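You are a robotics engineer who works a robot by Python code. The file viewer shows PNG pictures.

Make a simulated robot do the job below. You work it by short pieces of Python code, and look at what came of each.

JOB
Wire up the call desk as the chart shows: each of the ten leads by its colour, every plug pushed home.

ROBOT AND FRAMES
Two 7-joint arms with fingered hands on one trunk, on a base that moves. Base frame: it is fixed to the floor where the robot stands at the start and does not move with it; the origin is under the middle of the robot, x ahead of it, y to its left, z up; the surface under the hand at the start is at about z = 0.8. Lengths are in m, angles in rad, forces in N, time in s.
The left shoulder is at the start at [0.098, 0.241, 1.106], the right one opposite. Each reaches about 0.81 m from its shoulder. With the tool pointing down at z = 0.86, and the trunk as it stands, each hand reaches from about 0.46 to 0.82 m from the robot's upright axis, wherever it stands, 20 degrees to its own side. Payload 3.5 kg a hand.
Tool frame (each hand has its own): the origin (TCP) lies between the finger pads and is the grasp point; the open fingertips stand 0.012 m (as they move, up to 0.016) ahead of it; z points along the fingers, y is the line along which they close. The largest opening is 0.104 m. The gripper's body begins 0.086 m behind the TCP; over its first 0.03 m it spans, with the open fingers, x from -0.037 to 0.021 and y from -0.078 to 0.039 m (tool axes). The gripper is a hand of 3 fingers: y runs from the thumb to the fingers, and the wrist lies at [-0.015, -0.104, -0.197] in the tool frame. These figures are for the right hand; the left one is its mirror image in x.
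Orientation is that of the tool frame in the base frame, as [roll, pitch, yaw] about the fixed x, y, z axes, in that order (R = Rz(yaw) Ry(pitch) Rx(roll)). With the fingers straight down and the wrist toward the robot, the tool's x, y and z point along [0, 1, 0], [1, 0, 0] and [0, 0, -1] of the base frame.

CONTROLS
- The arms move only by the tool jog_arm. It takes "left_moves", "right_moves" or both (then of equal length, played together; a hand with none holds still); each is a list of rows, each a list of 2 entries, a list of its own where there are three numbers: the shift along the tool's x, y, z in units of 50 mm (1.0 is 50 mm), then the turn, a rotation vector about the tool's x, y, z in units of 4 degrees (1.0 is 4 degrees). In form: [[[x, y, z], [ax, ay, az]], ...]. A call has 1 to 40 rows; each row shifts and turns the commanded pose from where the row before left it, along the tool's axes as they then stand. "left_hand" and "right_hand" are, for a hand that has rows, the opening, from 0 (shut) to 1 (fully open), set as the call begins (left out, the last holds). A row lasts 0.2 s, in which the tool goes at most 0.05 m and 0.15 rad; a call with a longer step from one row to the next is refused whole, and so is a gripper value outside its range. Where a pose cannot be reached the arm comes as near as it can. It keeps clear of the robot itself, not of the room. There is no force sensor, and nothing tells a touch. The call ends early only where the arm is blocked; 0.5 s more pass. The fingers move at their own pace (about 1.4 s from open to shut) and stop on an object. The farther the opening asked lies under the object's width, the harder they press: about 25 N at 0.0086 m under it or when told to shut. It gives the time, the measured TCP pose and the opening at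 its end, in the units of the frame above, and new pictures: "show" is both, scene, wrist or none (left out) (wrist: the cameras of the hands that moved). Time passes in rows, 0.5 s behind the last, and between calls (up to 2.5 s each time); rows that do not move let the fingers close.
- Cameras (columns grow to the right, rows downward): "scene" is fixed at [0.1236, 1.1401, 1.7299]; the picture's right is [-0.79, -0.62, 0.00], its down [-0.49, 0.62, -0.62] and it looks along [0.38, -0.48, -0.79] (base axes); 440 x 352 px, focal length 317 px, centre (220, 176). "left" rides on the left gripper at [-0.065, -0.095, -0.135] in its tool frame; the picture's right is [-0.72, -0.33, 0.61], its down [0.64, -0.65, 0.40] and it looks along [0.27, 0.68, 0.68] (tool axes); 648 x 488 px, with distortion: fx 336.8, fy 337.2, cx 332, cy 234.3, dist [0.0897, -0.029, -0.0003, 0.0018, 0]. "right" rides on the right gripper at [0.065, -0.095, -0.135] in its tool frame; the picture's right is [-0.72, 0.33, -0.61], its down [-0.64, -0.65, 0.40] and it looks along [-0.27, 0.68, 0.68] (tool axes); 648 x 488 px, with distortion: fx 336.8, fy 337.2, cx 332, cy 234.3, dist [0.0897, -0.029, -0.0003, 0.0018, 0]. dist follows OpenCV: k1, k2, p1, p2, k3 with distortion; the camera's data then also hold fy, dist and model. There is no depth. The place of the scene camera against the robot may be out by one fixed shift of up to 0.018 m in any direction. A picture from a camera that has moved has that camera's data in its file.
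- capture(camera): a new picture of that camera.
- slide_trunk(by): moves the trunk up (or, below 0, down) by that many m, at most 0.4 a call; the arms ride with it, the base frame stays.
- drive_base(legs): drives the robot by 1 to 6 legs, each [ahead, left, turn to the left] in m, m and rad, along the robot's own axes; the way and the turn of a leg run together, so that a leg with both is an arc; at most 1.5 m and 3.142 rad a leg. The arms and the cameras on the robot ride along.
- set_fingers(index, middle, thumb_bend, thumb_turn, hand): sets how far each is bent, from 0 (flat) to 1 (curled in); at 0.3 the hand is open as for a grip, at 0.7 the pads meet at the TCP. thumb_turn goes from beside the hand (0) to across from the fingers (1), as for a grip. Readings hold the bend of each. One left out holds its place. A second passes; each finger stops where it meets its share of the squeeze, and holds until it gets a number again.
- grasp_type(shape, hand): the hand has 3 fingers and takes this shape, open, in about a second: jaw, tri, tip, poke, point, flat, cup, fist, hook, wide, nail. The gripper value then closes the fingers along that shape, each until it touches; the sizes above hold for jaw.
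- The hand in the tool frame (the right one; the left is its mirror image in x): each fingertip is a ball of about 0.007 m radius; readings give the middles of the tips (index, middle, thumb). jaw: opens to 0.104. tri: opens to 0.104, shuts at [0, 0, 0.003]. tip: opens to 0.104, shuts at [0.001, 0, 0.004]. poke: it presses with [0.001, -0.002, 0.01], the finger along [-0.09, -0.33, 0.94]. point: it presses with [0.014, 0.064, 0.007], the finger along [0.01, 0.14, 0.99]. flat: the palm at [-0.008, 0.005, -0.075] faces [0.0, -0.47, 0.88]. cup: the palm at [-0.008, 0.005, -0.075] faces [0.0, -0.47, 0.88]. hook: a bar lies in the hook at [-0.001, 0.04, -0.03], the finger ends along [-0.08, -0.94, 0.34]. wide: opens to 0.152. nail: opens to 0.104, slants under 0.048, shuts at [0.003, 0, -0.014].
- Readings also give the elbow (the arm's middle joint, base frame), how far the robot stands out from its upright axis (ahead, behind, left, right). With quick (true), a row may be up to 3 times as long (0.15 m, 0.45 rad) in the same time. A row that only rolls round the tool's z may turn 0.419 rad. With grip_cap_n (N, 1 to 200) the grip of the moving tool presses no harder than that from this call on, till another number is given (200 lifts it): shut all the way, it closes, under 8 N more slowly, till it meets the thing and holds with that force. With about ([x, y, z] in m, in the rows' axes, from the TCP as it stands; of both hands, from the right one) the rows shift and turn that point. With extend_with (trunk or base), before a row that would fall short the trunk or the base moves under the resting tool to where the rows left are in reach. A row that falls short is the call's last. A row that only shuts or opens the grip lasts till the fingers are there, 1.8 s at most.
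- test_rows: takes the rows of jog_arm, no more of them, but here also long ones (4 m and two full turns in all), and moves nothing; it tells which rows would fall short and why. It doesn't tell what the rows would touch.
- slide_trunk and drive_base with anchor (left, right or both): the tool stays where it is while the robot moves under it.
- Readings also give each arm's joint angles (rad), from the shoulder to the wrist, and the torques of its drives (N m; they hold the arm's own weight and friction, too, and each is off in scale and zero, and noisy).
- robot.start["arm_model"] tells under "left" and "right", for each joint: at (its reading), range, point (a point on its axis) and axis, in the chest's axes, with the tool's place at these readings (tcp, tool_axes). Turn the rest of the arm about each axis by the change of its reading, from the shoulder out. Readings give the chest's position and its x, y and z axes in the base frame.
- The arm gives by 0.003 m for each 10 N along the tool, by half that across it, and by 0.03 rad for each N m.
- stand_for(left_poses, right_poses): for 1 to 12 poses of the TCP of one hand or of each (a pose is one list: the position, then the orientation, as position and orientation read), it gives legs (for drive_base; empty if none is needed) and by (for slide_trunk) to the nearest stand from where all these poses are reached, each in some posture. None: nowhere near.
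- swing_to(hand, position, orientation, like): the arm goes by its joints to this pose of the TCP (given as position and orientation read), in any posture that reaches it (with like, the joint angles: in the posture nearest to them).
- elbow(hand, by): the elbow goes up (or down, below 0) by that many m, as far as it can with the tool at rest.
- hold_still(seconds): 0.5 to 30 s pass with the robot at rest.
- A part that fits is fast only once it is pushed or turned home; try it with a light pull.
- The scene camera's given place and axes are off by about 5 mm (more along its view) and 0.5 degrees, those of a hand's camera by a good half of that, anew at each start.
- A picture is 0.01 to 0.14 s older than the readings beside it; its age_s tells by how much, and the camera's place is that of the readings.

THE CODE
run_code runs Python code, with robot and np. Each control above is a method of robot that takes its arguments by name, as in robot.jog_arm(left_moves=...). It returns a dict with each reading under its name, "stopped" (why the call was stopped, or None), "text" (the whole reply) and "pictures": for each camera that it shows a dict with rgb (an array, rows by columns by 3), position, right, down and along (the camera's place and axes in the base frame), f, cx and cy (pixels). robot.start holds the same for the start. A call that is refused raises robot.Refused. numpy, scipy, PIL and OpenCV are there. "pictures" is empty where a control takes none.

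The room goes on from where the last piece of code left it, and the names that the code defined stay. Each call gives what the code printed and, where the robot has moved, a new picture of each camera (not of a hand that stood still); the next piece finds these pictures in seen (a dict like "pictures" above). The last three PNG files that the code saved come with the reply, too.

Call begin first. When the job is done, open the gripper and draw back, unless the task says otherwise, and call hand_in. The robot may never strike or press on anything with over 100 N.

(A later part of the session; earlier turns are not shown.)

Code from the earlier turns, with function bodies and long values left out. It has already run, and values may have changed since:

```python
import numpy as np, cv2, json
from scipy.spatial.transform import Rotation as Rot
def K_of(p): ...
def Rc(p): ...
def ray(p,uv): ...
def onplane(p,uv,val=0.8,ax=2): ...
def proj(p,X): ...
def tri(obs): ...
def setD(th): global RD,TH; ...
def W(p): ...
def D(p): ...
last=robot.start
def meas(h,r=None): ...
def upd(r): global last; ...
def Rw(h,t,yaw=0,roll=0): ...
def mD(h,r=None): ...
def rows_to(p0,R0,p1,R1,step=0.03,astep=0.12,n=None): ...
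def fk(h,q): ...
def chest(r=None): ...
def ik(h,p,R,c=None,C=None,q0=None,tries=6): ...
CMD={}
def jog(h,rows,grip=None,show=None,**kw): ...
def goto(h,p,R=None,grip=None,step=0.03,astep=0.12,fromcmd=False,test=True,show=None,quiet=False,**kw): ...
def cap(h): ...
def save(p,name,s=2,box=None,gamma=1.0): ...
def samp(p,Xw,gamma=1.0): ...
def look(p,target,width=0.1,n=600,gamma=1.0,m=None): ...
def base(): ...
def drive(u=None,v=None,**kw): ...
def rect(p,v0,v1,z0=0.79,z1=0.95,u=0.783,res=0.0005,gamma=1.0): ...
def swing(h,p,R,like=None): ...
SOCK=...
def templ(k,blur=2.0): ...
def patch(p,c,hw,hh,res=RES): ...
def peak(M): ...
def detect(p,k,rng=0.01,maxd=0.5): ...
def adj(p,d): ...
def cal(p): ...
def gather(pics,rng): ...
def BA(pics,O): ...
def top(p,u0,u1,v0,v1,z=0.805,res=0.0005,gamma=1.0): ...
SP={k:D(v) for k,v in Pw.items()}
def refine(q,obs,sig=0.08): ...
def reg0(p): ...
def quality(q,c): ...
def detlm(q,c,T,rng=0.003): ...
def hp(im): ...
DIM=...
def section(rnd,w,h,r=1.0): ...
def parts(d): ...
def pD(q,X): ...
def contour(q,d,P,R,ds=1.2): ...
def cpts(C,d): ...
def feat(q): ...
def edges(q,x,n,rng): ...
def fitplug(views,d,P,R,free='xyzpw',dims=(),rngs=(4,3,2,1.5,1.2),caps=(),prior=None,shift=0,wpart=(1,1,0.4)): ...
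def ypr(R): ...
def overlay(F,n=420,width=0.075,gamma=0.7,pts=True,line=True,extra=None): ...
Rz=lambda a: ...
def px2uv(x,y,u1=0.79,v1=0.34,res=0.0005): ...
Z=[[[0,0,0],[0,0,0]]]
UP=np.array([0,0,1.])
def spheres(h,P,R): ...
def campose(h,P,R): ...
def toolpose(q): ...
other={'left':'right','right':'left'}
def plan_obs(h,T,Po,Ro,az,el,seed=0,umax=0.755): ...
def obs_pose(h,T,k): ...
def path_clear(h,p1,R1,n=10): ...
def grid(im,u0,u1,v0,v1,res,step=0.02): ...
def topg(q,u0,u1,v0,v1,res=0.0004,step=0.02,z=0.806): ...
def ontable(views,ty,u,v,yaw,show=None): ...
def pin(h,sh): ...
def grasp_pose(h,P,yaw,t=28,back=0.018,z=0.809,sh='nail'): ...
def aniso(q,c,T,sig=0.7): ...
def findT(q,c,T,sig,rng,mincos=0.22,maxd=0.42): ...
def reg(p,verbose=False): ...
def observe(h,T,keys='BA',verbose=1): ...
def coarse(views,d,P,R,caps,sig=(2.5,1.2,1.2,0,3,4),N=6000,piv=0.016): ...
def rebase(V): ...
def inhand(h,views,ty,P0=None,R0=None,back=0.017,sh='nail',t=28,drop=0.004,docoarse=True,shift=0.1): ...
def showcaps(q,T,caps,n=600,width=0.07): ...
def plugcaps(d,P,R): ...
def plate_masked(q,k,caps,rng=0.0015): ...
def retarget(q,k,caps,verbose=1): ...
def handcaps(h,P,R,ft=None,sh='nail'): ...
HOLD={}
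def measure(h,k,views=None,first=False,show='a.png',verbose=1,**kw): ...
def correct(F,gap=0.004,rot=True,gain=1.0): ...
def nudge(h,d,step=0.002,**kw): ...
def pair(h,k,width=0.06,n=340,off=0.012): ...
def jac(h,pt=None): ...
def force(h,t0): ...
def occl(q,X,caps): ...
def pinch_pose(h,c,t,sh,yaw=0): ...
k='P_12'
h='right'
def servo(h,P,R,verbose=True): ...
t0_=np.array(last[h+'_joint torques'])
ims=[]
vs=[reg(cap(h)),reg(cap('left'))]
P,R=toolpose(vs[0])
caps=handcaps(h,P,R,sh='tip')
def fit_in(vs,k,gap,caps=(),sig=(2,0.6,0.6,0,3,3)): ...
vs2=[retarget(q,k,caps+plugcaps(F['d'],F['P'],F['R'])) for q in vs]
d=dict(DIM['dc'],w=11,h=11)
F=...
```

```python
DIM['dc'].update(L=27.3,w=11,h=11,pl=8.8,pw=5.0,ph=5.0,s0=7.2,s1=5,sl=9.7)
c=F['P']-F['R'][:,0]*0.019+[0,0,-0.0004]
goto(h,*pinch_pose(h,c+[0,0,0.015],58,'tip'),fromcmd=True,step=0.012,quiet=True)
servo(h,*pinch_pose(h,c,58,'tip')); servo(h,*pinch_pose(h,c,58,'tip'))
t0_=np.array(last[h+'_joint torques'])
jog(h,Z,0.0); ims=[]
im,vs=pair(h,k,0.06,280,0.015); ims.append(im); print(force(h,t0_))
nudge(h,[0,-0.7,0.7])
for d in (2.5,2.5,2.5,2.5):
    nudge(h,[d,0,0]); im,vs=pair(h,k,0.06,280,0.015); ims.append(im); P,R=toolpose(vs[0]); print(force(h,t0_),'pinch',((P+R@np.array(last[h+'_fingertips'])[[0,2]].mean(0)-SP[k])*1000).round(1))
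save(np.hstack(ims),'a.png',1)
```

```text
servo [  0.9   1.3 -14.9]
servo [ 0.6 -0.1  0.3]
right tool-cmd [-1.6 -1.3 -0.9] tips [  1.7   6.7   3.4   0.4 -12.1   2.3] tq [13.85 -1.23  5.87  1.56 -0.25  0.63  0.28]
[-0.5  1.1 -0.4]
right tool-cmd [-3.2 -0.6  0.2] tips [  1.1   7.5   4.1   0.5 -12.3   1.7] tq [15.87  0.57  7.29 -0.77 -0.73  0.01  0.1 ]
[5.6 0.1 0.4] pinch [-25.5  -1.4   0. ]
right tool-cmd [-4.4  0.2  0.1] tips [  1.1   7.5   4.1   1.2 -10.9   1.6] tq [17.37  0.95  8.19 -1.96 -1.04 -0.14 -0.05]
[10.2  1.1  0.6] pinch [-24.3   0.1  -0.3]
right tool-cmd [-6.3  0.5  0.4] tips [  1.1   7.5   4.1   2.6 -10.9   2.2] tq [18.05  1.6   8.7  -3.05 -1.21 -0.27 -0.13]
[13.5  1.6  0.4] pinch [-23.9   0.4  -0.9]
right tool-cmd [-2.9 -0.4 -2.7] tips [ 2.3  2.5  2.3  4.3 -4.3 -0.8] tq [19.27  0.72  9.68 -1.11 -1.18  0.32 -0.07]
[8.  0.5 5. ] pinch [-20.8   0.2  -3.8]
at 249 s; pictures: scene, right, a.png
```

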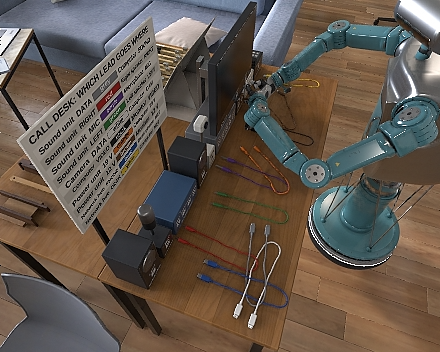

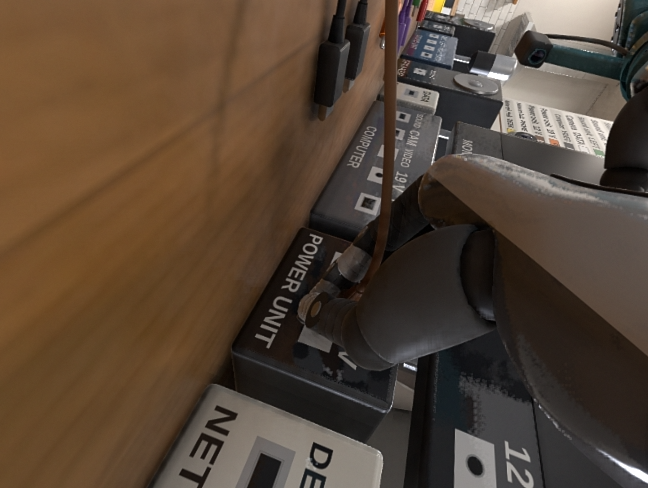

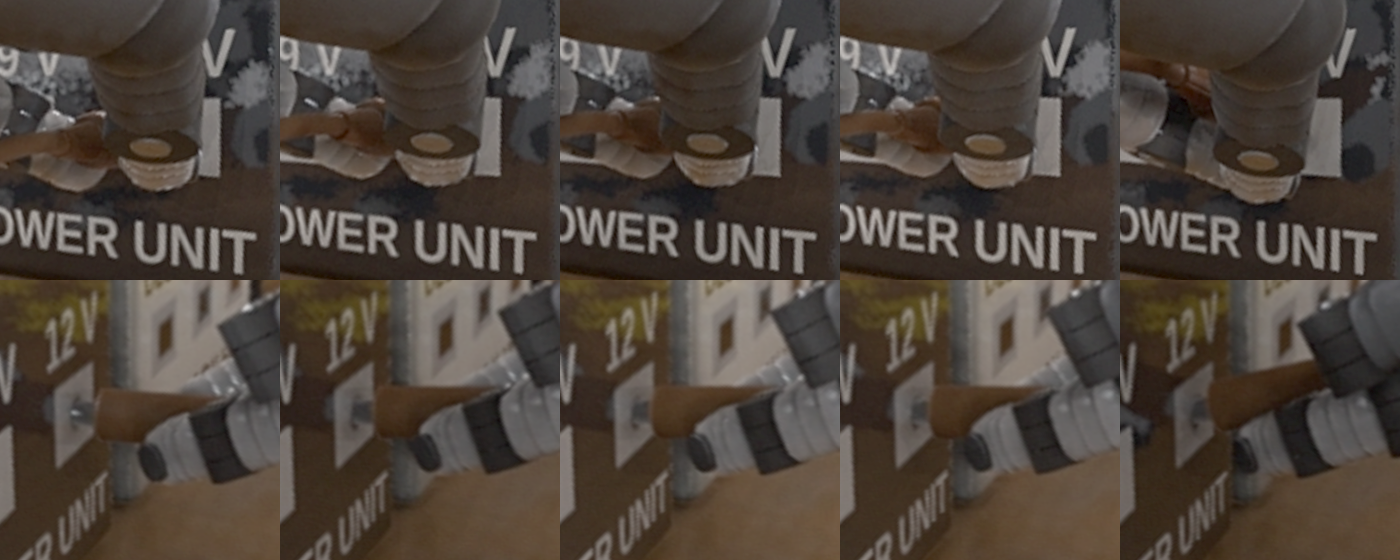

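```python
nudge(h,[-4,0,-2],grip=0.2); jog(h,Z,0.22); nudge(h,[-10,0,0]); nudge(h,[-14,0,24],step=0.008)
vs=[reg(cap(h)),reg(cap('left'))]; P,R=toolpose(vs[0]); caps=handcaps(h,P,R,sh='tip')
save(np.hstack([look(q,SP[k]-[0.015,0,0],0.08,600,0.7,450)['rgb'] for q in vs]),'a.png',1)
```

```text
at 253 s; pictures: scene, right, a.png
```

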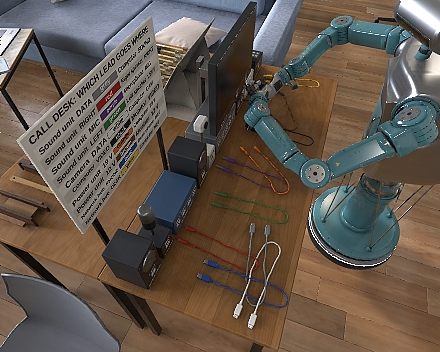

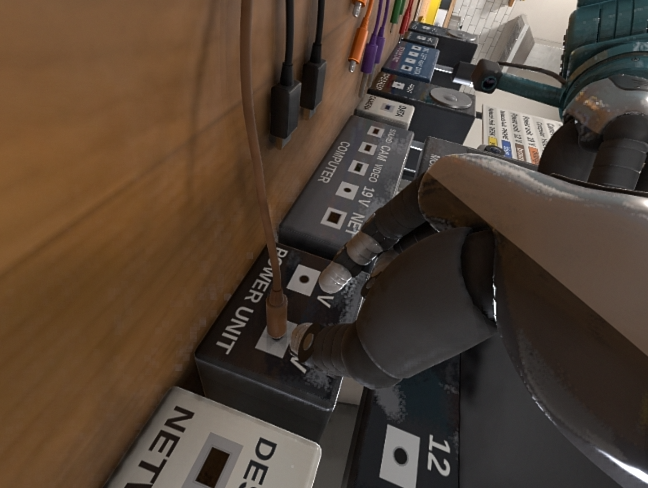

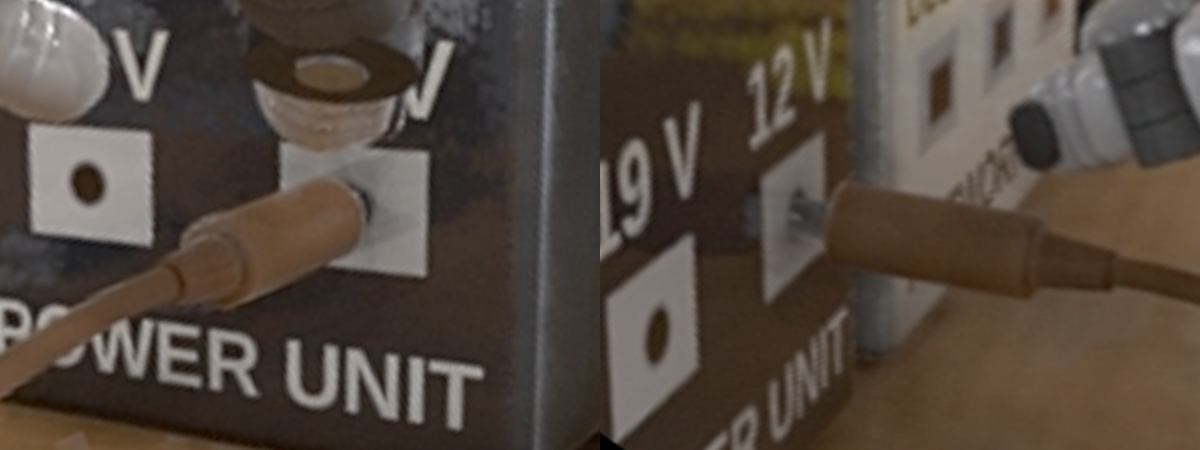

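```python
def fit_in(vs,k,gap,caps=(),ang=(0,0),sg=(3,4,4),verbose=1):
    """plug with its pin in the hole: search gap, yaw, pitch; then refine"""
    d=DIM[SOCK[k][2]]; S=SP[k]; R0=Rot.from_euler('ZY',ang,degrees=True).as_matrix(); P0=S-R0[:,0]*gap
    for f in (1,0.5):
        g=(S-P0)@R0[:,0]; P0,R0=coarse(vs,d,P0,R0,caps,np.array([sg[0],0.25,0.25,0,sg[2],sg[1]])*f,piv=-g,N=4000)
    def prior(P,R,dd):
        x=P+R[:,0]*(S[0]+0.001-P[0])/R[0,0]; return (x-S)[1:]/0.00008
    F=fitplug(vs,d,P0,R0,caps=caps,rngs=(2,1.5,1.2),shift=0.15,prior=prior,free='xyzpw')
    F['gap']=(S[0]-F['P'][0]); F['ang']=ypr(F['R'])[:2]
    if verbose: print('   ',k,'gap %.1f'%(F['gap']*1000),'yaw,pitch',F['ang'],'med %.2f'%F['med'])
    return F
F=fit_in(vs,k,0.0065,caps,(0,-4))
goto(h,*pinch_pose(h,SP[k]+[-0.065,0,0.04],45,'tip'),fromcmd=True,step=0.015,quiet=True)
upd(robot.grasp_type(shape='nail',hand=h)); jog(h,Z,0.2)
c=F['P']-F['R'][:,0]*0.020+[0,0,0.0035]
goto(h,*pinch_pose(h,c+[0,0,0.015],40,'nail'),fromcmd=True,step=0.012,quiet=True)
servo(h,*pinch_pose(h,c,40,'nail')); servo(h,*pinch_pose(h,c,40,'nail'))
t0_=np.array(last[h+'_joint torques'])
jog(h,Z,0.0,grip_cap_n=15)
def track(h,k,F,sh='nail',n=340):
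    vs=[reg(cap(h)),reg(cap(other[h]))]; P,R=toolpose(vs[0]); ft=np.array(last[h+'_fingertips']); caps=handcaps(h,P,R,ft,sh)
    print('tool-cmd',((P-CMD[h][0])*1000).round(1),'tips',ft[[0,2]].ravel()*1000,'F',force(h,t0_))
    F=fit_in(vs,k,F['gap'],caps,F['ang']); o=overlay(F,n,0.065,extra=SP[k],pts=False); F['im']=np.vstack([o[n//8:-n//8,:n],o[n//8:-n//8,n:]]); return F
F=track(h,k,F); ims=[F['im']]
def straighten(F,du=0,gain=1.0,arm=0.02):
    L=F['gap']+arm; e=F['R'][:,0]*L*1000*gain; nudge(F.get('h',h),[du,e[1],e[2]],step=0.001)
straighten(F); F=track(h,k,F); ims.append(F['im'])
straighten(F,3); F=track(h,k,F); ims.append(F['im'])
straighten(F,2); F=track(h,k,F); ims.append(F['im'])
save(np.hstack(ims),'a.png',1)
```

```text
P_12 gap 7.2 yaw,pitch [-4.  -2.7] med 0.14
servo [  1.2   0.3 -14.9]
servo [ 0.7  0.6 -0.2]
tool-cmd [-1.3 -1.6  0.4] tips [  5.    8.8 -13.3   3.7 -12.3 -14.8] F [-0.7  1.7 -0.3]
    P_12 gap 6.7 yaw,pitch [ 0.8 -8.3] med 0.15
tool-cmd [-1.6 -1.8 -1.3] tips [  5.9   7.7 -13.    3.7 -12.3 -14.8] F [-0.5  3.4  0.9]
    P_12 gap 6.8 yaw,pitch [-0.5 -5.5] med 0.19
tool-cmd [-3.1 -0.7 -0.8] tips [  5.9   7.7 -13.    5.5 -13.  -14.8] F [3.4 1.6 1. ]
    P_12 gap 6.8 yaw,pitch [-1.9  1.1] med 0.19
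tool-cmd [-3.6 -0.3 -0.4] tips [  5.9   7.7 -13.    5.5 -13.  -14.8] F [3.9 1.  1.3]
    P_12 gap 6.9 yaw,pitch [0.2 1.8] med 0.13
at 266 s; pictures: scene, right, a.png
```

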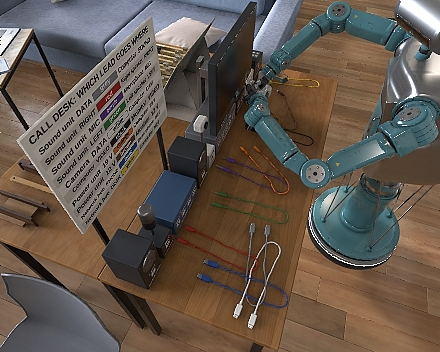

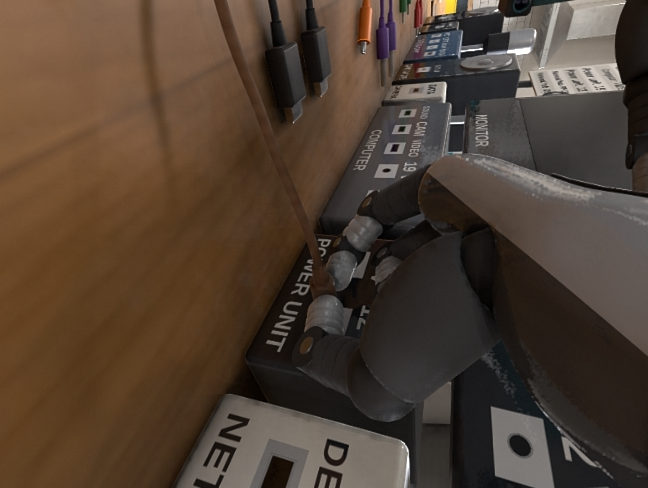

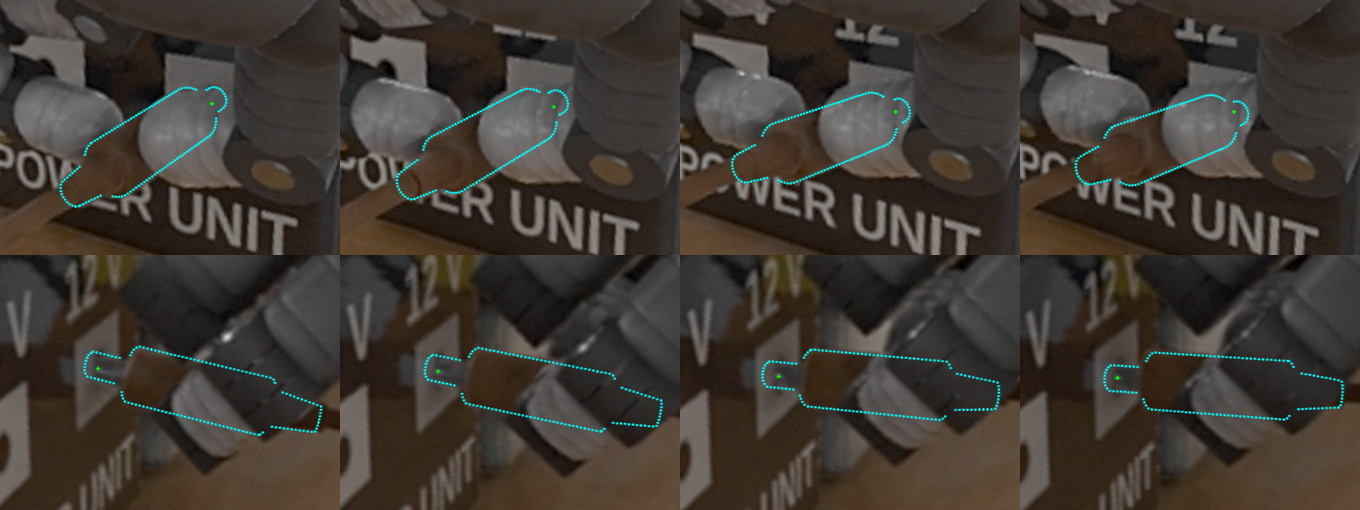

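```python
ims=[]
for i in range(4):
    straighten(F,1.6,0.7); F=track(h,k,F); ims.append(F['im'])
save(np.hstack(ims),'a.png',1)
```

```text
tool-cmd [-3.8 -0.2  0.1] tips [  5.9   7.7 -13.    5.5 -13.  -14.8] F [6.4 1.8 0.5]
    P_12 gap 5.7 yaw,pitch [-0.3  1.4] med 0.16
tool-cmd [-3.1 -0.2  0. ] tips [  5.9   7.7 -13.    5.5 -13.  -14.8] F [3.5 1.4 0.9]
    P_12 gap 5.1 yaw,pitch [ 0.7 -2.8] med 0.16
tool-cmd [-2.9 -0.2  0.1] tips [  3.9   8.3 -13.5   6.9 -13.3 -14.8] F [3.4 0.8 0.7]
    P_12 gap 5.5 yaw,pitch [-1.4 -3.7] med 0.11
tool-cmd [-3.3  0.5  0.7] tips [  3.9   7.9 -13.3   6.5 -11.9 -15.3] F [5.1 1.2 0.8]
    P_12 gap 5.6 yaw,pitch [-4.  -2.2] med 0.10
at 269 s; pictures: scene, right, a.png
```

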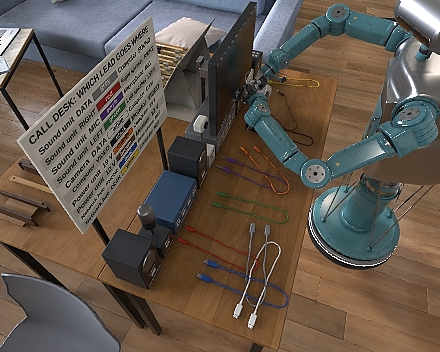

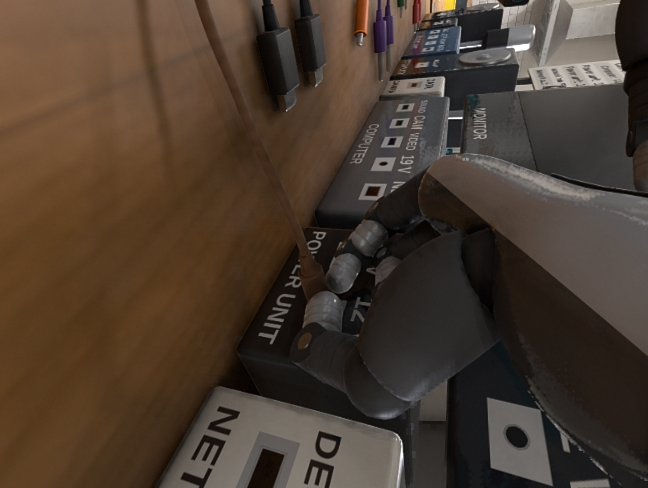

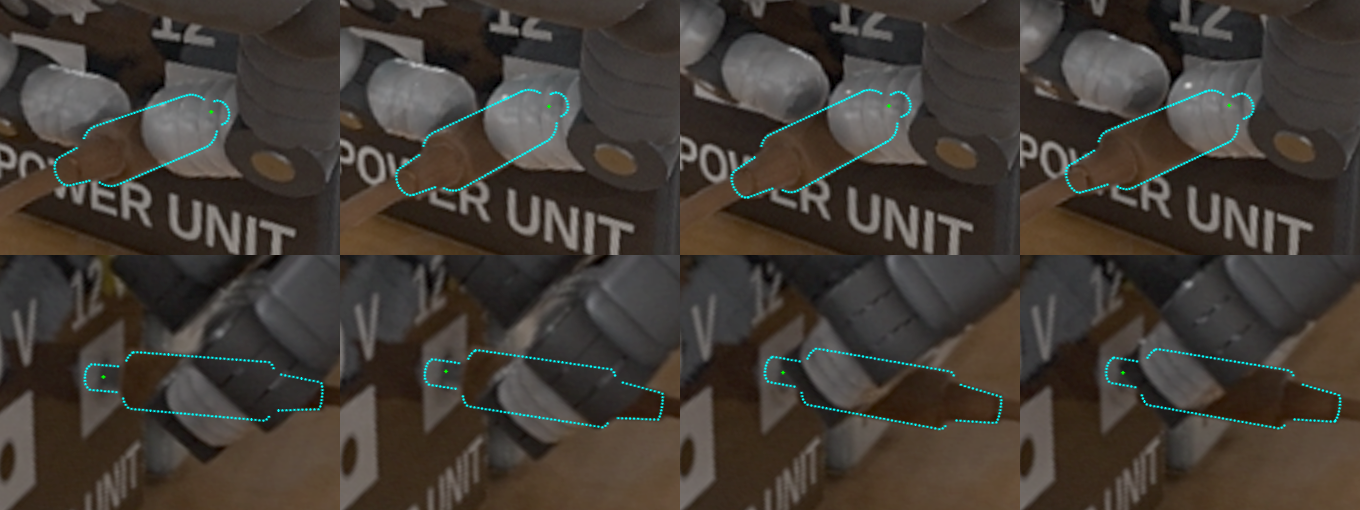

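```python
nudge(h,[-3,0,0]); jog(h,Z,0.2); nudge(h,[-8,0,8],step=0.005)
goto(h,*pinch_pose(h,SP[k]+[-0.065,0,0.04],50,'nail'),fromcmd=True,step=0.012,quiet=True)
upd(robot.grasp_type(shape='tip',hand=h)); jog(h,Z,0.18)
goto(h,*pinch_pose(h,SP[k]+[-0.04,0,0.022],55,'tip'),fromcmd=True,step=0.012,quiet=True)
t0_=np.array(last[h+'_joint torques'])
F=track(h,k,F,'tip'); ims=[F['im']]
c=F['P']-F['R'][:,0]*0.022+[0,0,0.0006]
servo(h,*pinch_pose(h,c,55,'tip')); servo(h,*pinch_pose(h,c,55,'tip'))
t0_=np.array(last[h+'_joint torques'])
jog(h,Z,0.0,grip_cap_n=20)
F=track(h,k,F,'tip'); ims.append(F['im'])
for i in range(2):
    straighten(F,2,0.8); F=track(h,k,F,'tip'); ims.append(F['im'])
save(np.hstack(ims),'a.png',1)
```

```text
tool-cmd [-1.1 -1.5  0.1] tips [ -0.1  15.3   4.2   0.1 -17.8   2.6] F [0. 0. 0.]
    P_12 gap 5.1 yaw,pitch [ 1.1 -2.5] med 0.13
servo [ 14.    0.4 -22.8]
servo [ 0.1 -1.  -0.7]
tool-cmd [-0.2 -0.6  1.3] tips [ 1.3  8.7  2.8 -0.3 -9.9  1.9] F [-0.1  1.  -1.7]
    P_12 gap 5.1 yaw,pitch [ 0.8 -4.2] med 0.19
tool-cmd [-2.1 -1.   0.2] tips [ 1.5 10.5  2.8 -0.3 -9.9  1.9] F [ 1.2 -0.6  0.5]
    P_12 gap 5.2 yaw,pitch [ 0.6 -4. ] med 0.17
tool-cmd [-3.6 -0.7 -0.2] tips [ 1.   8.5  3.2  1.1 -9.3  2.3] F [ 8.4  2.8 -1.7]
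    P_12 gap 5.3 yaw,pitch [-0.8 -1.8] med 0.17
at 284 s; pictures: scene, right, a.png
```

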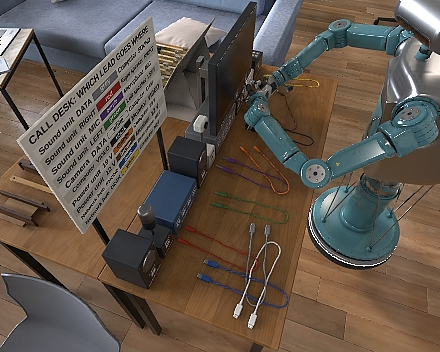

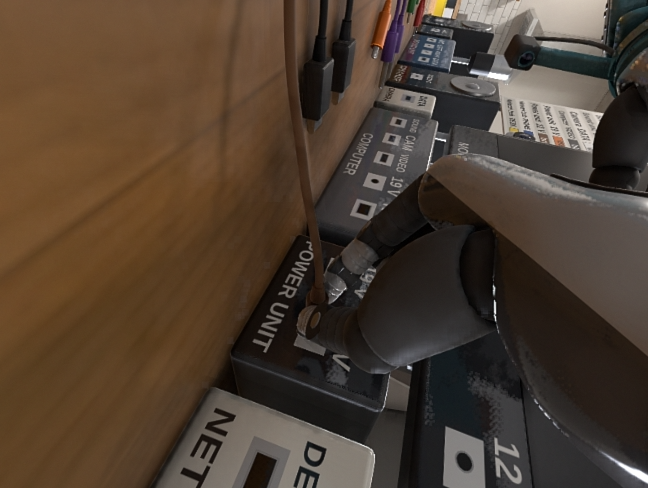

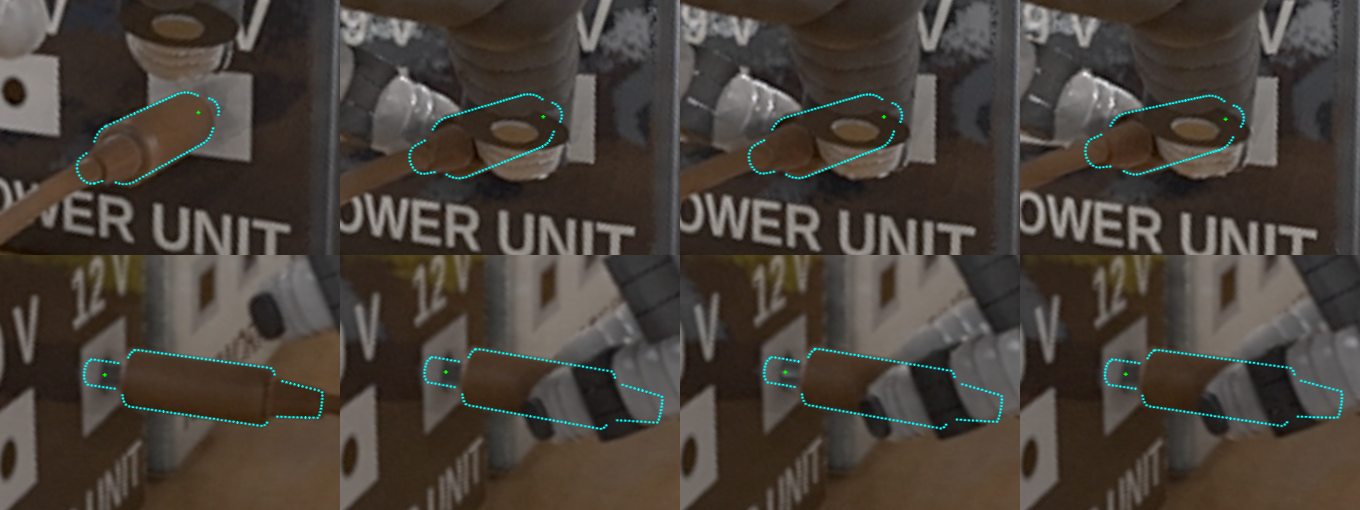

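```python
ims=[]
for i in range(4):
    straighten(F,2,0.8); F=track(h,k,F,'tip'); ims.append(F['im'])
    if abs(F['ang']).max()>7: break
save(np.hstack(ims),'a.png',1)
```

```text
tool-cmd [-4.9 -0.1  0.5] tips [ 1.   8.5  3.2  1.1 -9.3  2.3] F [8.6 1.1 0.1]
    P_12 gap 5.1 yaw,pitch [-1.2  0.1] med 0.18
tool-cmd [-5.8  0.9  1.2] tips [ 1.  10.4  2.7  2.1 -9.6  1.9] F [13.6  2.1 -0.9]
    P_12 gap 4.6 yaw,pitch [-3.   1.8] med 0.18
tool-cmd [-5.4  1.2  0.7] tips [ 1.  10.4  2.7  2.1 -9.6  1.9] F [13.9  2.7 -2.3]
    P_12 gap 2.1 yaw,pitch [-1.2 -1. ] med 0.20
tool-cmd [-5.9 -0.1  1.1] tips [  4.6  10.6   3.5   0.5 -11.3   2. ] F [14.2  3.8 -1.7]
    P_12 gap 0.3 yaw,pitch [-1.6  0.3] med 0.14
at 288 s; pictures: scene, right, a.png
```

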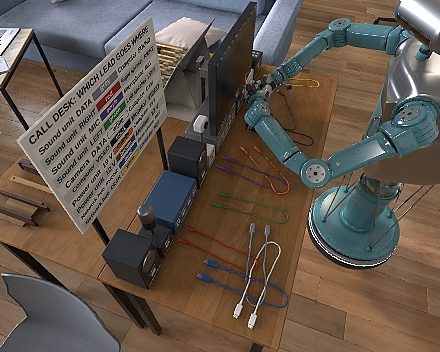

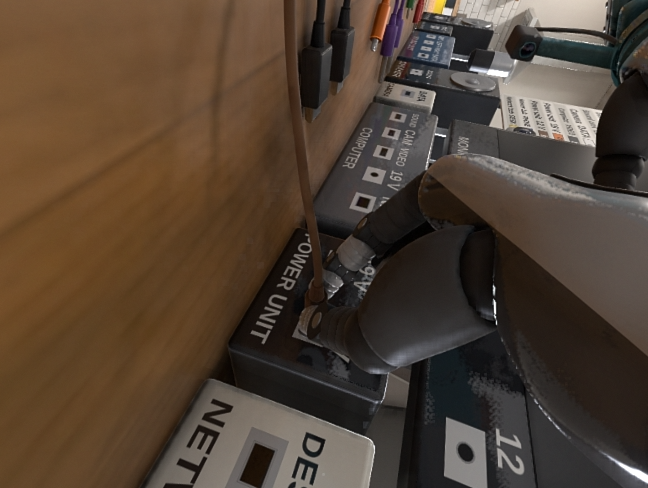

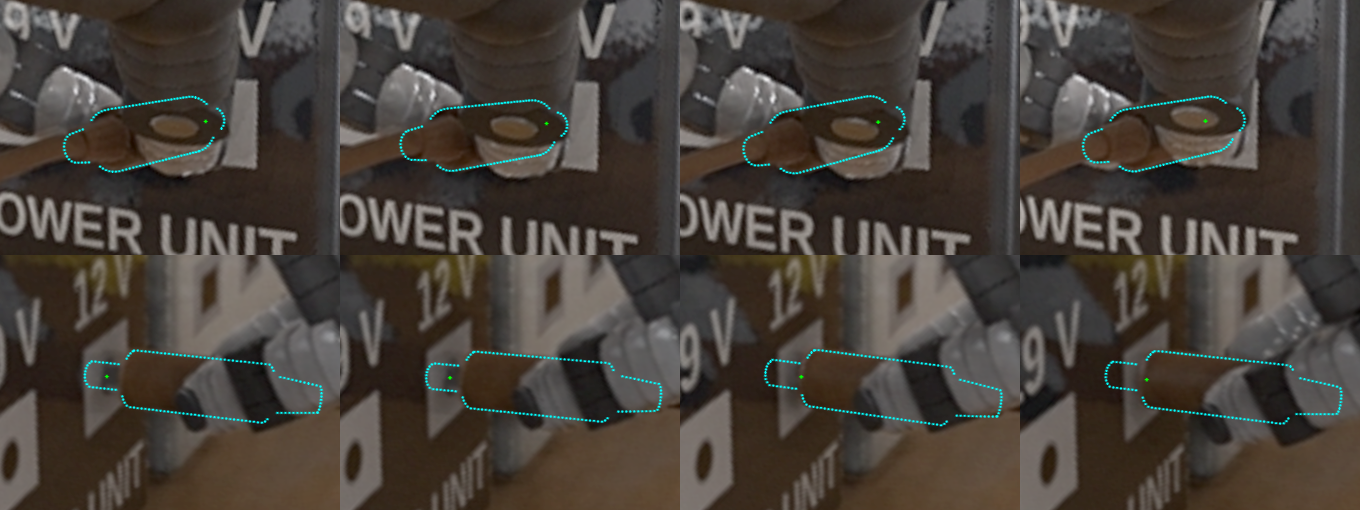

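```python
ims=[]
straighten(F,1.5,0.5); F=track(h,k,F,'tip'); ims.append(F['im'])
nudge(h,[-7,0,0]); F=track(h,k,F,'tip'); ims.append(F['im'])
nudge(h,[-2,0,0]); F=track(h,k,F,'tip'); ims.append(F['im'])
nudge(h,[1.5,0,0]); jog(h,Z,0.2); nudge(h,[-22,0,22],step=0.008)
F=track(h,k,F,'tip'); ims.append(F['im'])
save(np.hstack(ims),'a.png',1)
```

```text
tool-cmd [-7.5  1.   0.7] tips [ 1.2 10.   4.   0.3 -9.4  2.6] F [16.8  2.1 -0.6]
    P_12 gap 0.4 yaw,pitch [-0.7  0. ] med 0.17
tool-cmd [-1.8  0.5  0.5] tips [ 0.7 10.8  3.7  0.3 -9.4  2.6] F [ 3.3 -0.6 -0.2]
    P_12 gap 0.6 yaw,pitch [-0.2 -0.1] med 0.15
tool-cmd [-0.2 -0.2  0.5] tips [ 0.7 10.8  3.7 -1.2 -9.4  1.7] F [ 0.7 -2.   0.3]
    P_12 gap 0.5 yaw,pitch [0.1 0.9] med 0.15
tool-cmd [-1.  -1.5  0.6] tips [  0.2  18.    3.4   0.8 -18.1   2.8] F [ 3.   2.6 -2.3]
    P_12 gap 0.4 yaw,pitch [ 2.3 -0.2] med 0.13
at 293 s; pictures: scene, right, a.png
```

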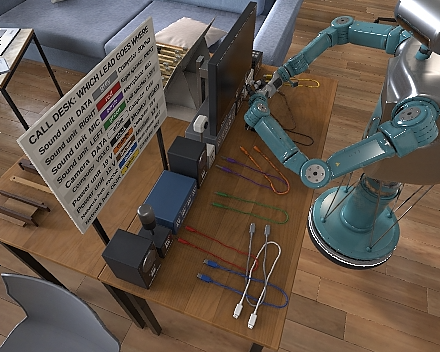

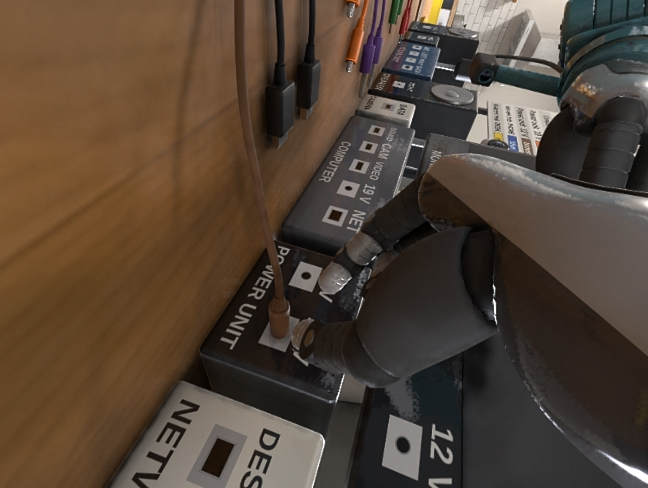

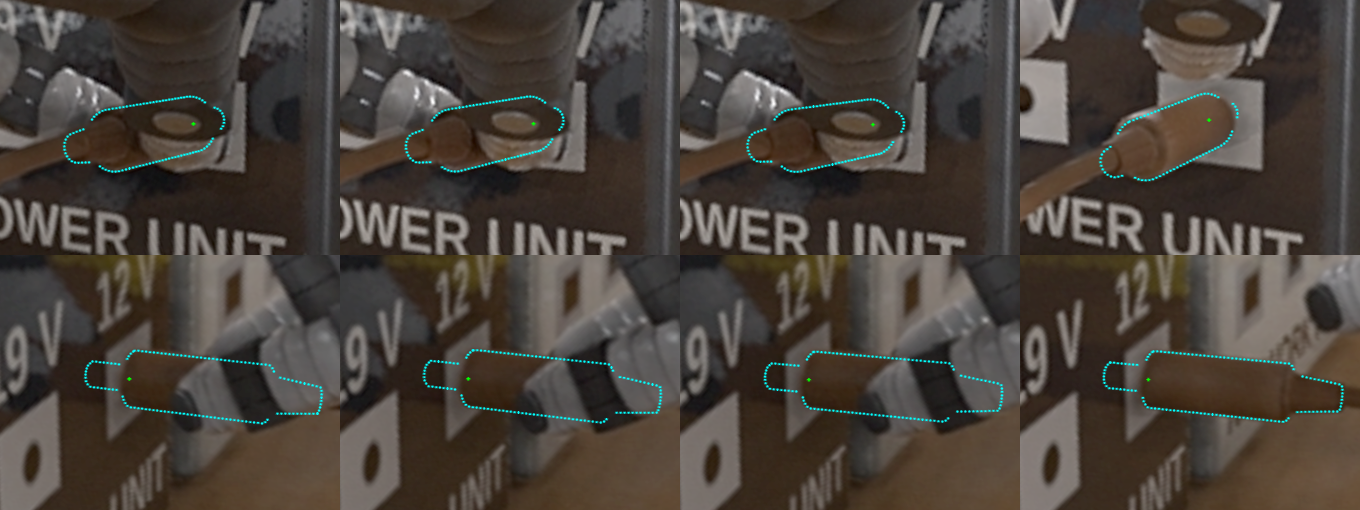

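```python
DONE={'P_12':'brown'}
SHAPE={'right':'tip','left':'tip'}
def shape(h,sh,g):
    if SHAPE[h]!=sh: upd(robot.grasp_type(shape=sh,hand=h)); SHAPE[h]=sh
    jog(h,Z,g)
def safe(h,P,R,minc=0.01,**kw):
    pc=path_clear(h,np.array(P,float),R); c0=path_clear(h,*mD(h),n=1)
    assert pc[0]>min(minc,c0[0]-0.002) and pc[1]<max(0.772,c0[1]+0.001),('path',pc)
    kw.setdefault('quiet',True); return goto(h,P,R,**kw)
def rest(h,dv=0.27,u=0.64,z=1.03):
    sg=1 if h=='left' else -1; safe(h,[u,base()[1]+sg*dv,z],Rw(h,45,-10*sg))
def hover(h,u,v,yaw,t=28,sh='nail',g=0.22,dz=0.07):
    P,R=grasp_pose(h,[u,v,0.8],yaw,t=t,sh=sh,z=0.809+dz); safe(h,P,R); shape(h,sh,g); return reg(cap(h))
def hidecaps(q,h,sh): return handcaps(h,*toolpose(q),sh=sh)
def ontable(views,ty,u,v,yaw,caps=(),sig=(3,3,0,0,0,4),**kw):
    d=DIM[ty]; P0,R0=np.array([u,v,0.8+d['h']/2000]),Rz(yaw)
    for f in (1,0.5): P0,R0=coarse(views,d,P0,R0,caps,np.array(sig)*f)
    F=fitplug(views,d,P0,R0,free=kw.pop('free','xyw'),rngs=(2.5,2,1.5),shift=0.3 if len(views)>1 else 0,caps=caps,**kw)
    F['yaw']=ypr(F['R'])[0]; print(ty,F['P'],ypr(F['R']),F['sd'].round(2),round(F['med'],2)); return F
def take(h,F,sh='nail',t=28,back=0.018,z=0.8092,cap_n=15,lift=0.05):
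    g,Rg=grasp_pose(h,F['P'],F['yaw'],t=t,back=back,z=z,sh=sh)
    safe(h,g+UP*0.015,Rg,step=0.02); servo(h,g+UP*0.008,Rg,False); nudge(h,[0,0,-8],step=0.004)
    r=jog(h,Z,0.0,grip_cap_n=cap_n); s0=np.array(r[h+'_fingertips'])
    nudge(h,[0,0,12],step=0.004); nudge(h,[0,0,lift*1000-12],step=0.012); ft=np.array(last[h+'_fingertips'])
    print('sep closed %.1f lifted %.1f'%(np.linalg.norm(s0[0]-s0[2])*1000,np.linalg.norm(ft[0]-ft[2])*1000),ft[[0,2]].ravel()*1000)
    HOLD.pop(h,None); GR[h]=dict(sh=sh,t=t,back=back,drop=z+0.0008-0.8-F['d']['h']/2000)
GR={}
nudge('right',[-20,0,15],step=0.015)
safe('left',[0.66,0.2,1.03],Rw('left',50,-15))
safe('right',[0.66,-0.08,0.93],Rw('right',35,0))
drive(0.085,0.06); rest('left',0.3)
q=hover('right',0.66,0.18,-30)
save(topg(q,0.58,0.76,0.10,0.34),'a.png',1)
```

```text
base [0.0871 0.0635 0.0003]
at 306 s; pictures: scene, right, left, a.png
```

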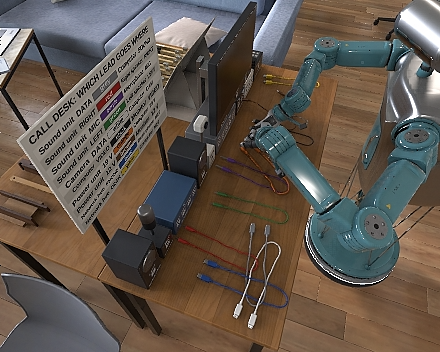

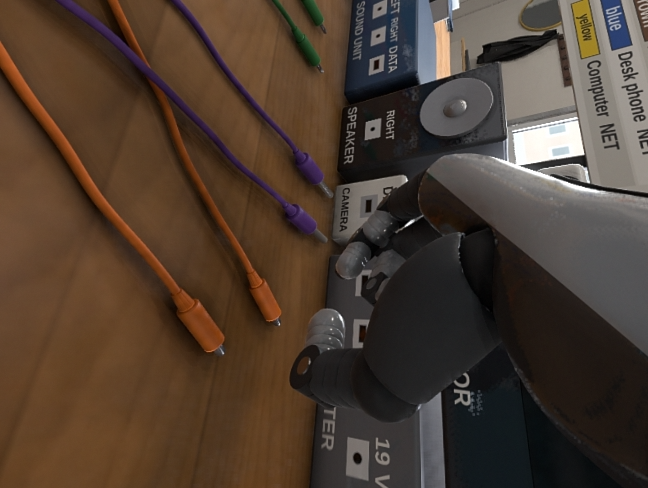

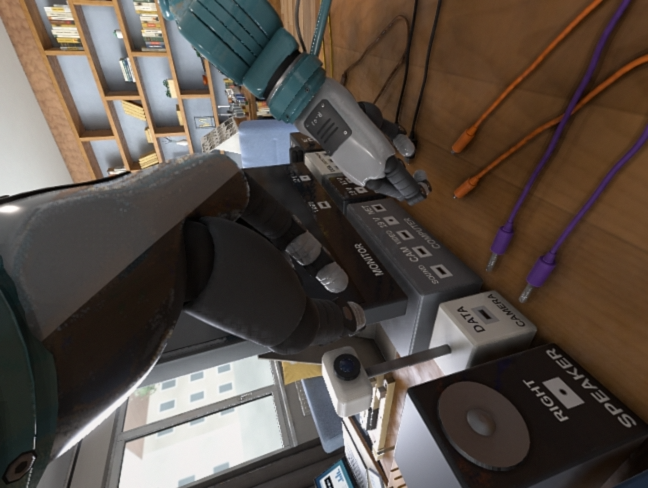

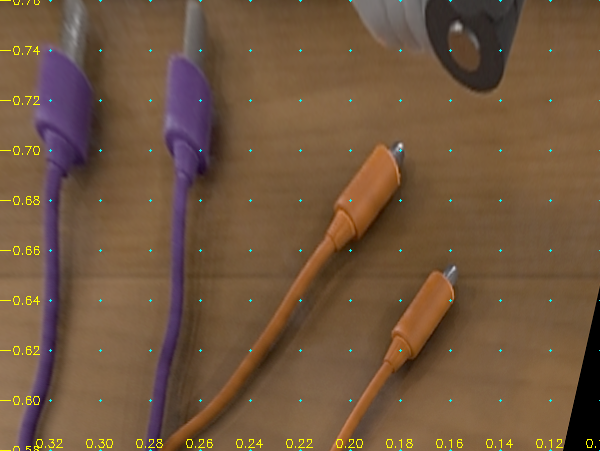

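```python
safe('right',[0.66,-0.05,0.98],Rw('right',35,0))
safe('left',[0.60,0.25,0.90],Rw('left',10,10)); ql=reg(cap('left'))
safe('left',[0.60,0.36,0.90],Rw('left',15,-10)); ql2=reg(cap('left'))
rest('left',0.3)
save(np.hstack([topg(q_,0.42,0.64,0.20,0.42,0.00033,z=0.803) for q_ in (ql,ql2)]),'a.png',1)
```

```text
at 312 s; pictures: scene, right, a.png
```

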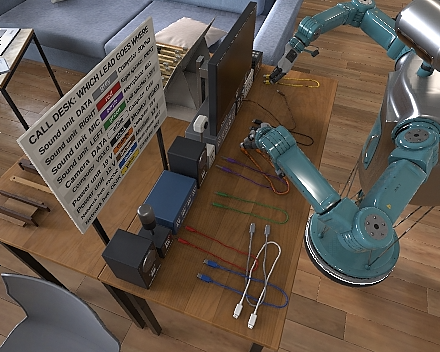

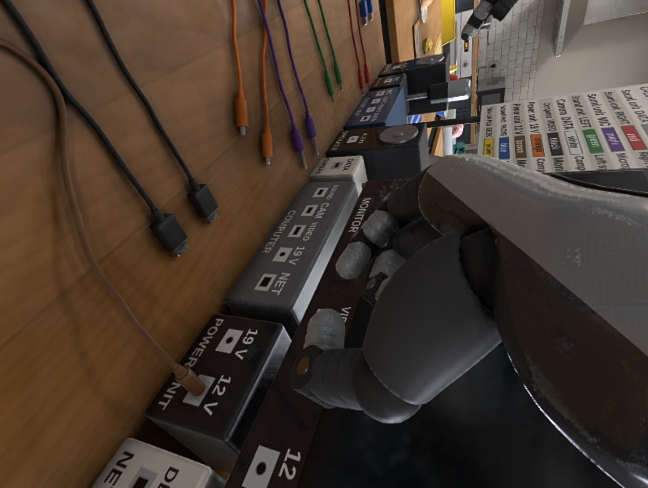

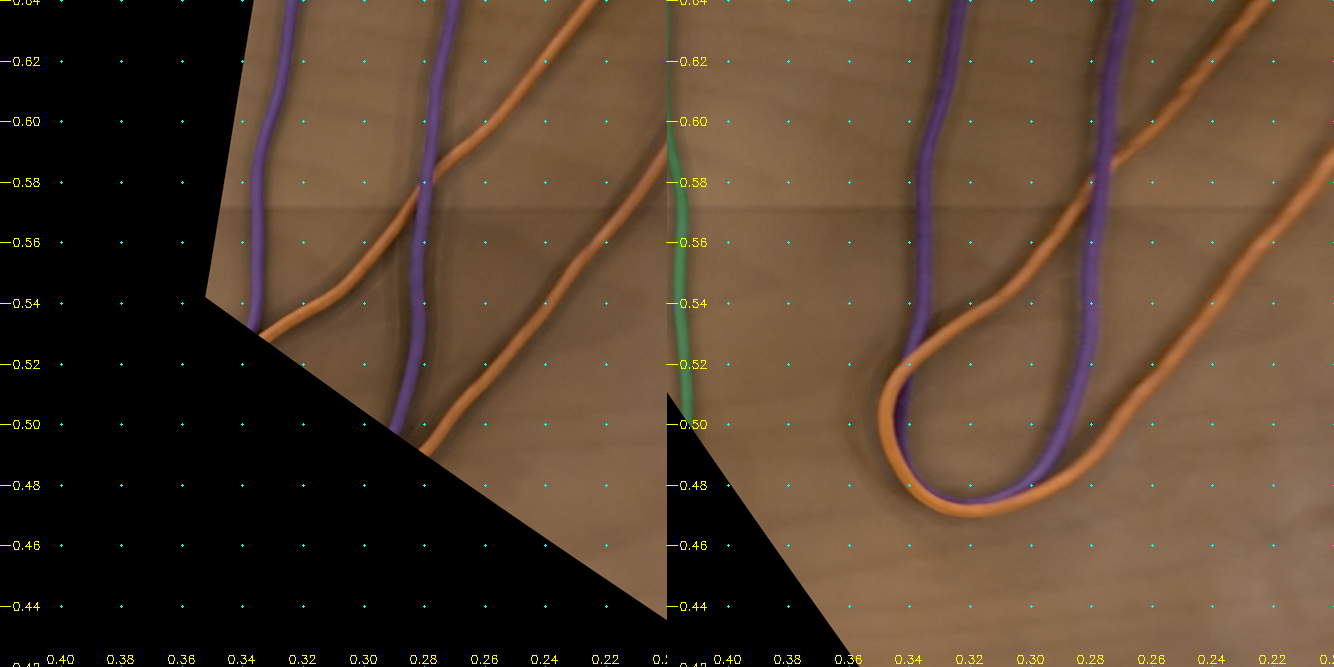

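```python
h='right'
q=hover(h,0.6885,0.0638,-2,t=45,sh='tip',g=0.32)
F=ontable([q,reg(cap('left'))],'hdmi',0.6885,0.0638,-2,caps=hidecaps(q,h,'tip'))
save(overlay(F,400),'b.png',1)
take(h,F,sh='tip',t=45,back=0.018,z=0.8078,cap_n=15)
q=reg(cap(h)); P,R=toolpose(q)
save(np.hstack([look(x,P,0.08,500,0.6)['rgb'] for x in (q,reg(cap('left')))]),'a.png',1)
```

```text
hdmi [0.6889 0.0643 0.805 ] [-2.  0.  0.] [0.22 0.2  0.22] 0.14
sep closed 30.1 lifted 30.5 [  0.5  14.6   3.3  -1.8 -15.8   3.3]
at 324 s; pictures: scene, right, b.png, a.png
```

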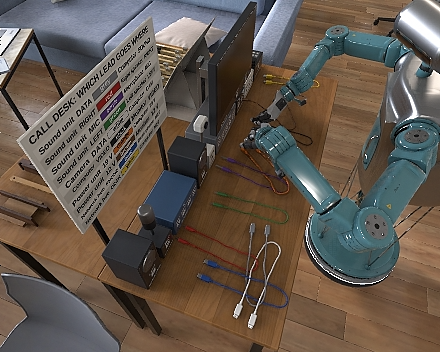

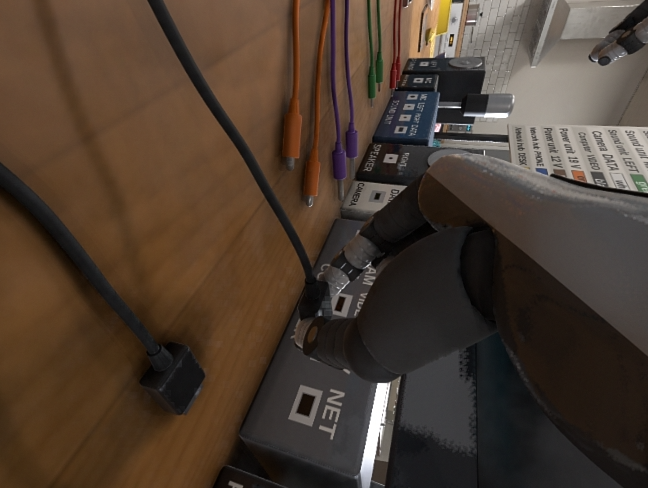

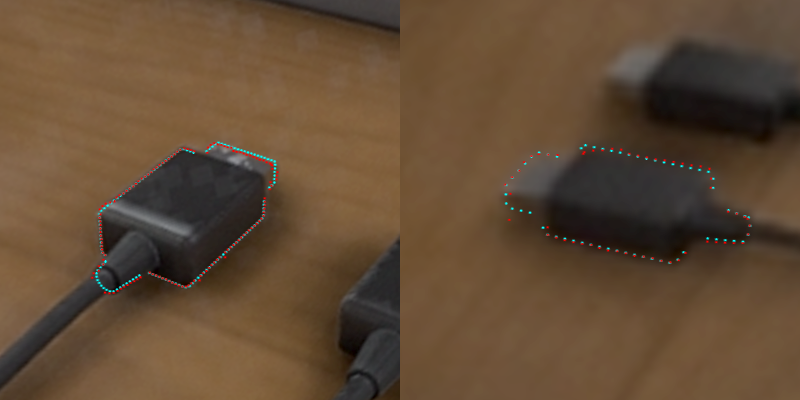

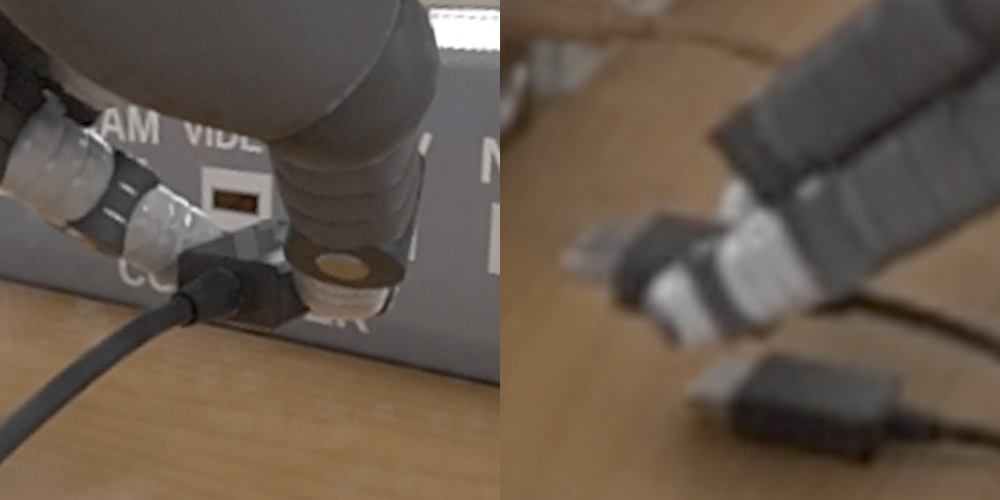

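```python
def stand(h,k,anchor=None,u=0.085,dv=0.03):
    sg=1 if h=='right' else -1; v=SP[k][1]+sg*dv; b=base()
    if abs(b[1]-v)>0.035 or abs(b[0]-u)>0.03: drive(u,v,**({'anchor':anchor} if anchor else {}))
def approach(h,k,gap=0.007,zc=0.03,roll=0):
    G=GR[h]; d=DIM[SOCK[k][2]]; Rr=Rot.from_euler('x',roll,degrees=True).as_matrix()
    c=SP[k]+Rr@[-gap-d['pl']/1000-G['back'],0,G['drop']]; R=Rr@pinch_pose(h,c,G['t'],G['sh'])[1]; P=c-R@pin(h,G['sh'])
    safe(h,P+[-0.025,0,zc],R,step=0.015,astep=0.07); safe(h,P+[-0.012,0,0],R,step=0.01,fromcmd=True); safe(h,P,R,step=0.006,fromcmd=True)
def views(h,k,keys='BA'):
    o=other[h]; T=SP[k]-[0.007,0,0]; out=[]
    for key in keys: safe(o,*obs_pose(o,T,key)); out.append(reg(cap(o)))
    return [reg(cap(h))]+out
def first(h,k,keys='BA'):
    G=GR[h]; return measure(h,k,views(h,k,keys),first=True,back=G['back'],sh=G['sh'],t=G['t'],drop=G['drop'])
def again(h,k,keys=None,show='a.png'):
    return measure(h,k,views(h,k,keys) if keys else None,sh=GR[h]['sh'],show=show)
k='C_VIDEO'; stand(h,k,'right'); approach(h,k); F=first(h,k)
```

```text
base [0.0818 0.1702 0.0003]
tip [0.769  0.1397 0.8416] ypr [ 1.3 -2.2 -0.6] sd [0.11 0.1  0.08 0.32 0.21 0.31] pinch in plug [-18.   -1.4   2.7] med 0.15
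 plate right None
 plate left (0.91, array([ 0.  , -0.14, -0.26]), 0.78)
 plate left (0.93, array([ 0.  , -0.17,  0.05]), 0.82)
tip [0.7683 0.1397 0.8415] ypr [ 1.9 -1.7 -0.8] sd [0.07 0.09 0.05 0.29 0.18 0.31] pinch in plug [-17.4  -1.2   2.6] med 0.17
==> tip - socket (mm) [-6.2   0.27  1.8 ] ypr [ 1.9 -1.7 -0.8] n [10, 10, 10]
at 336 s; pictures: scene, right, left, a.png
```

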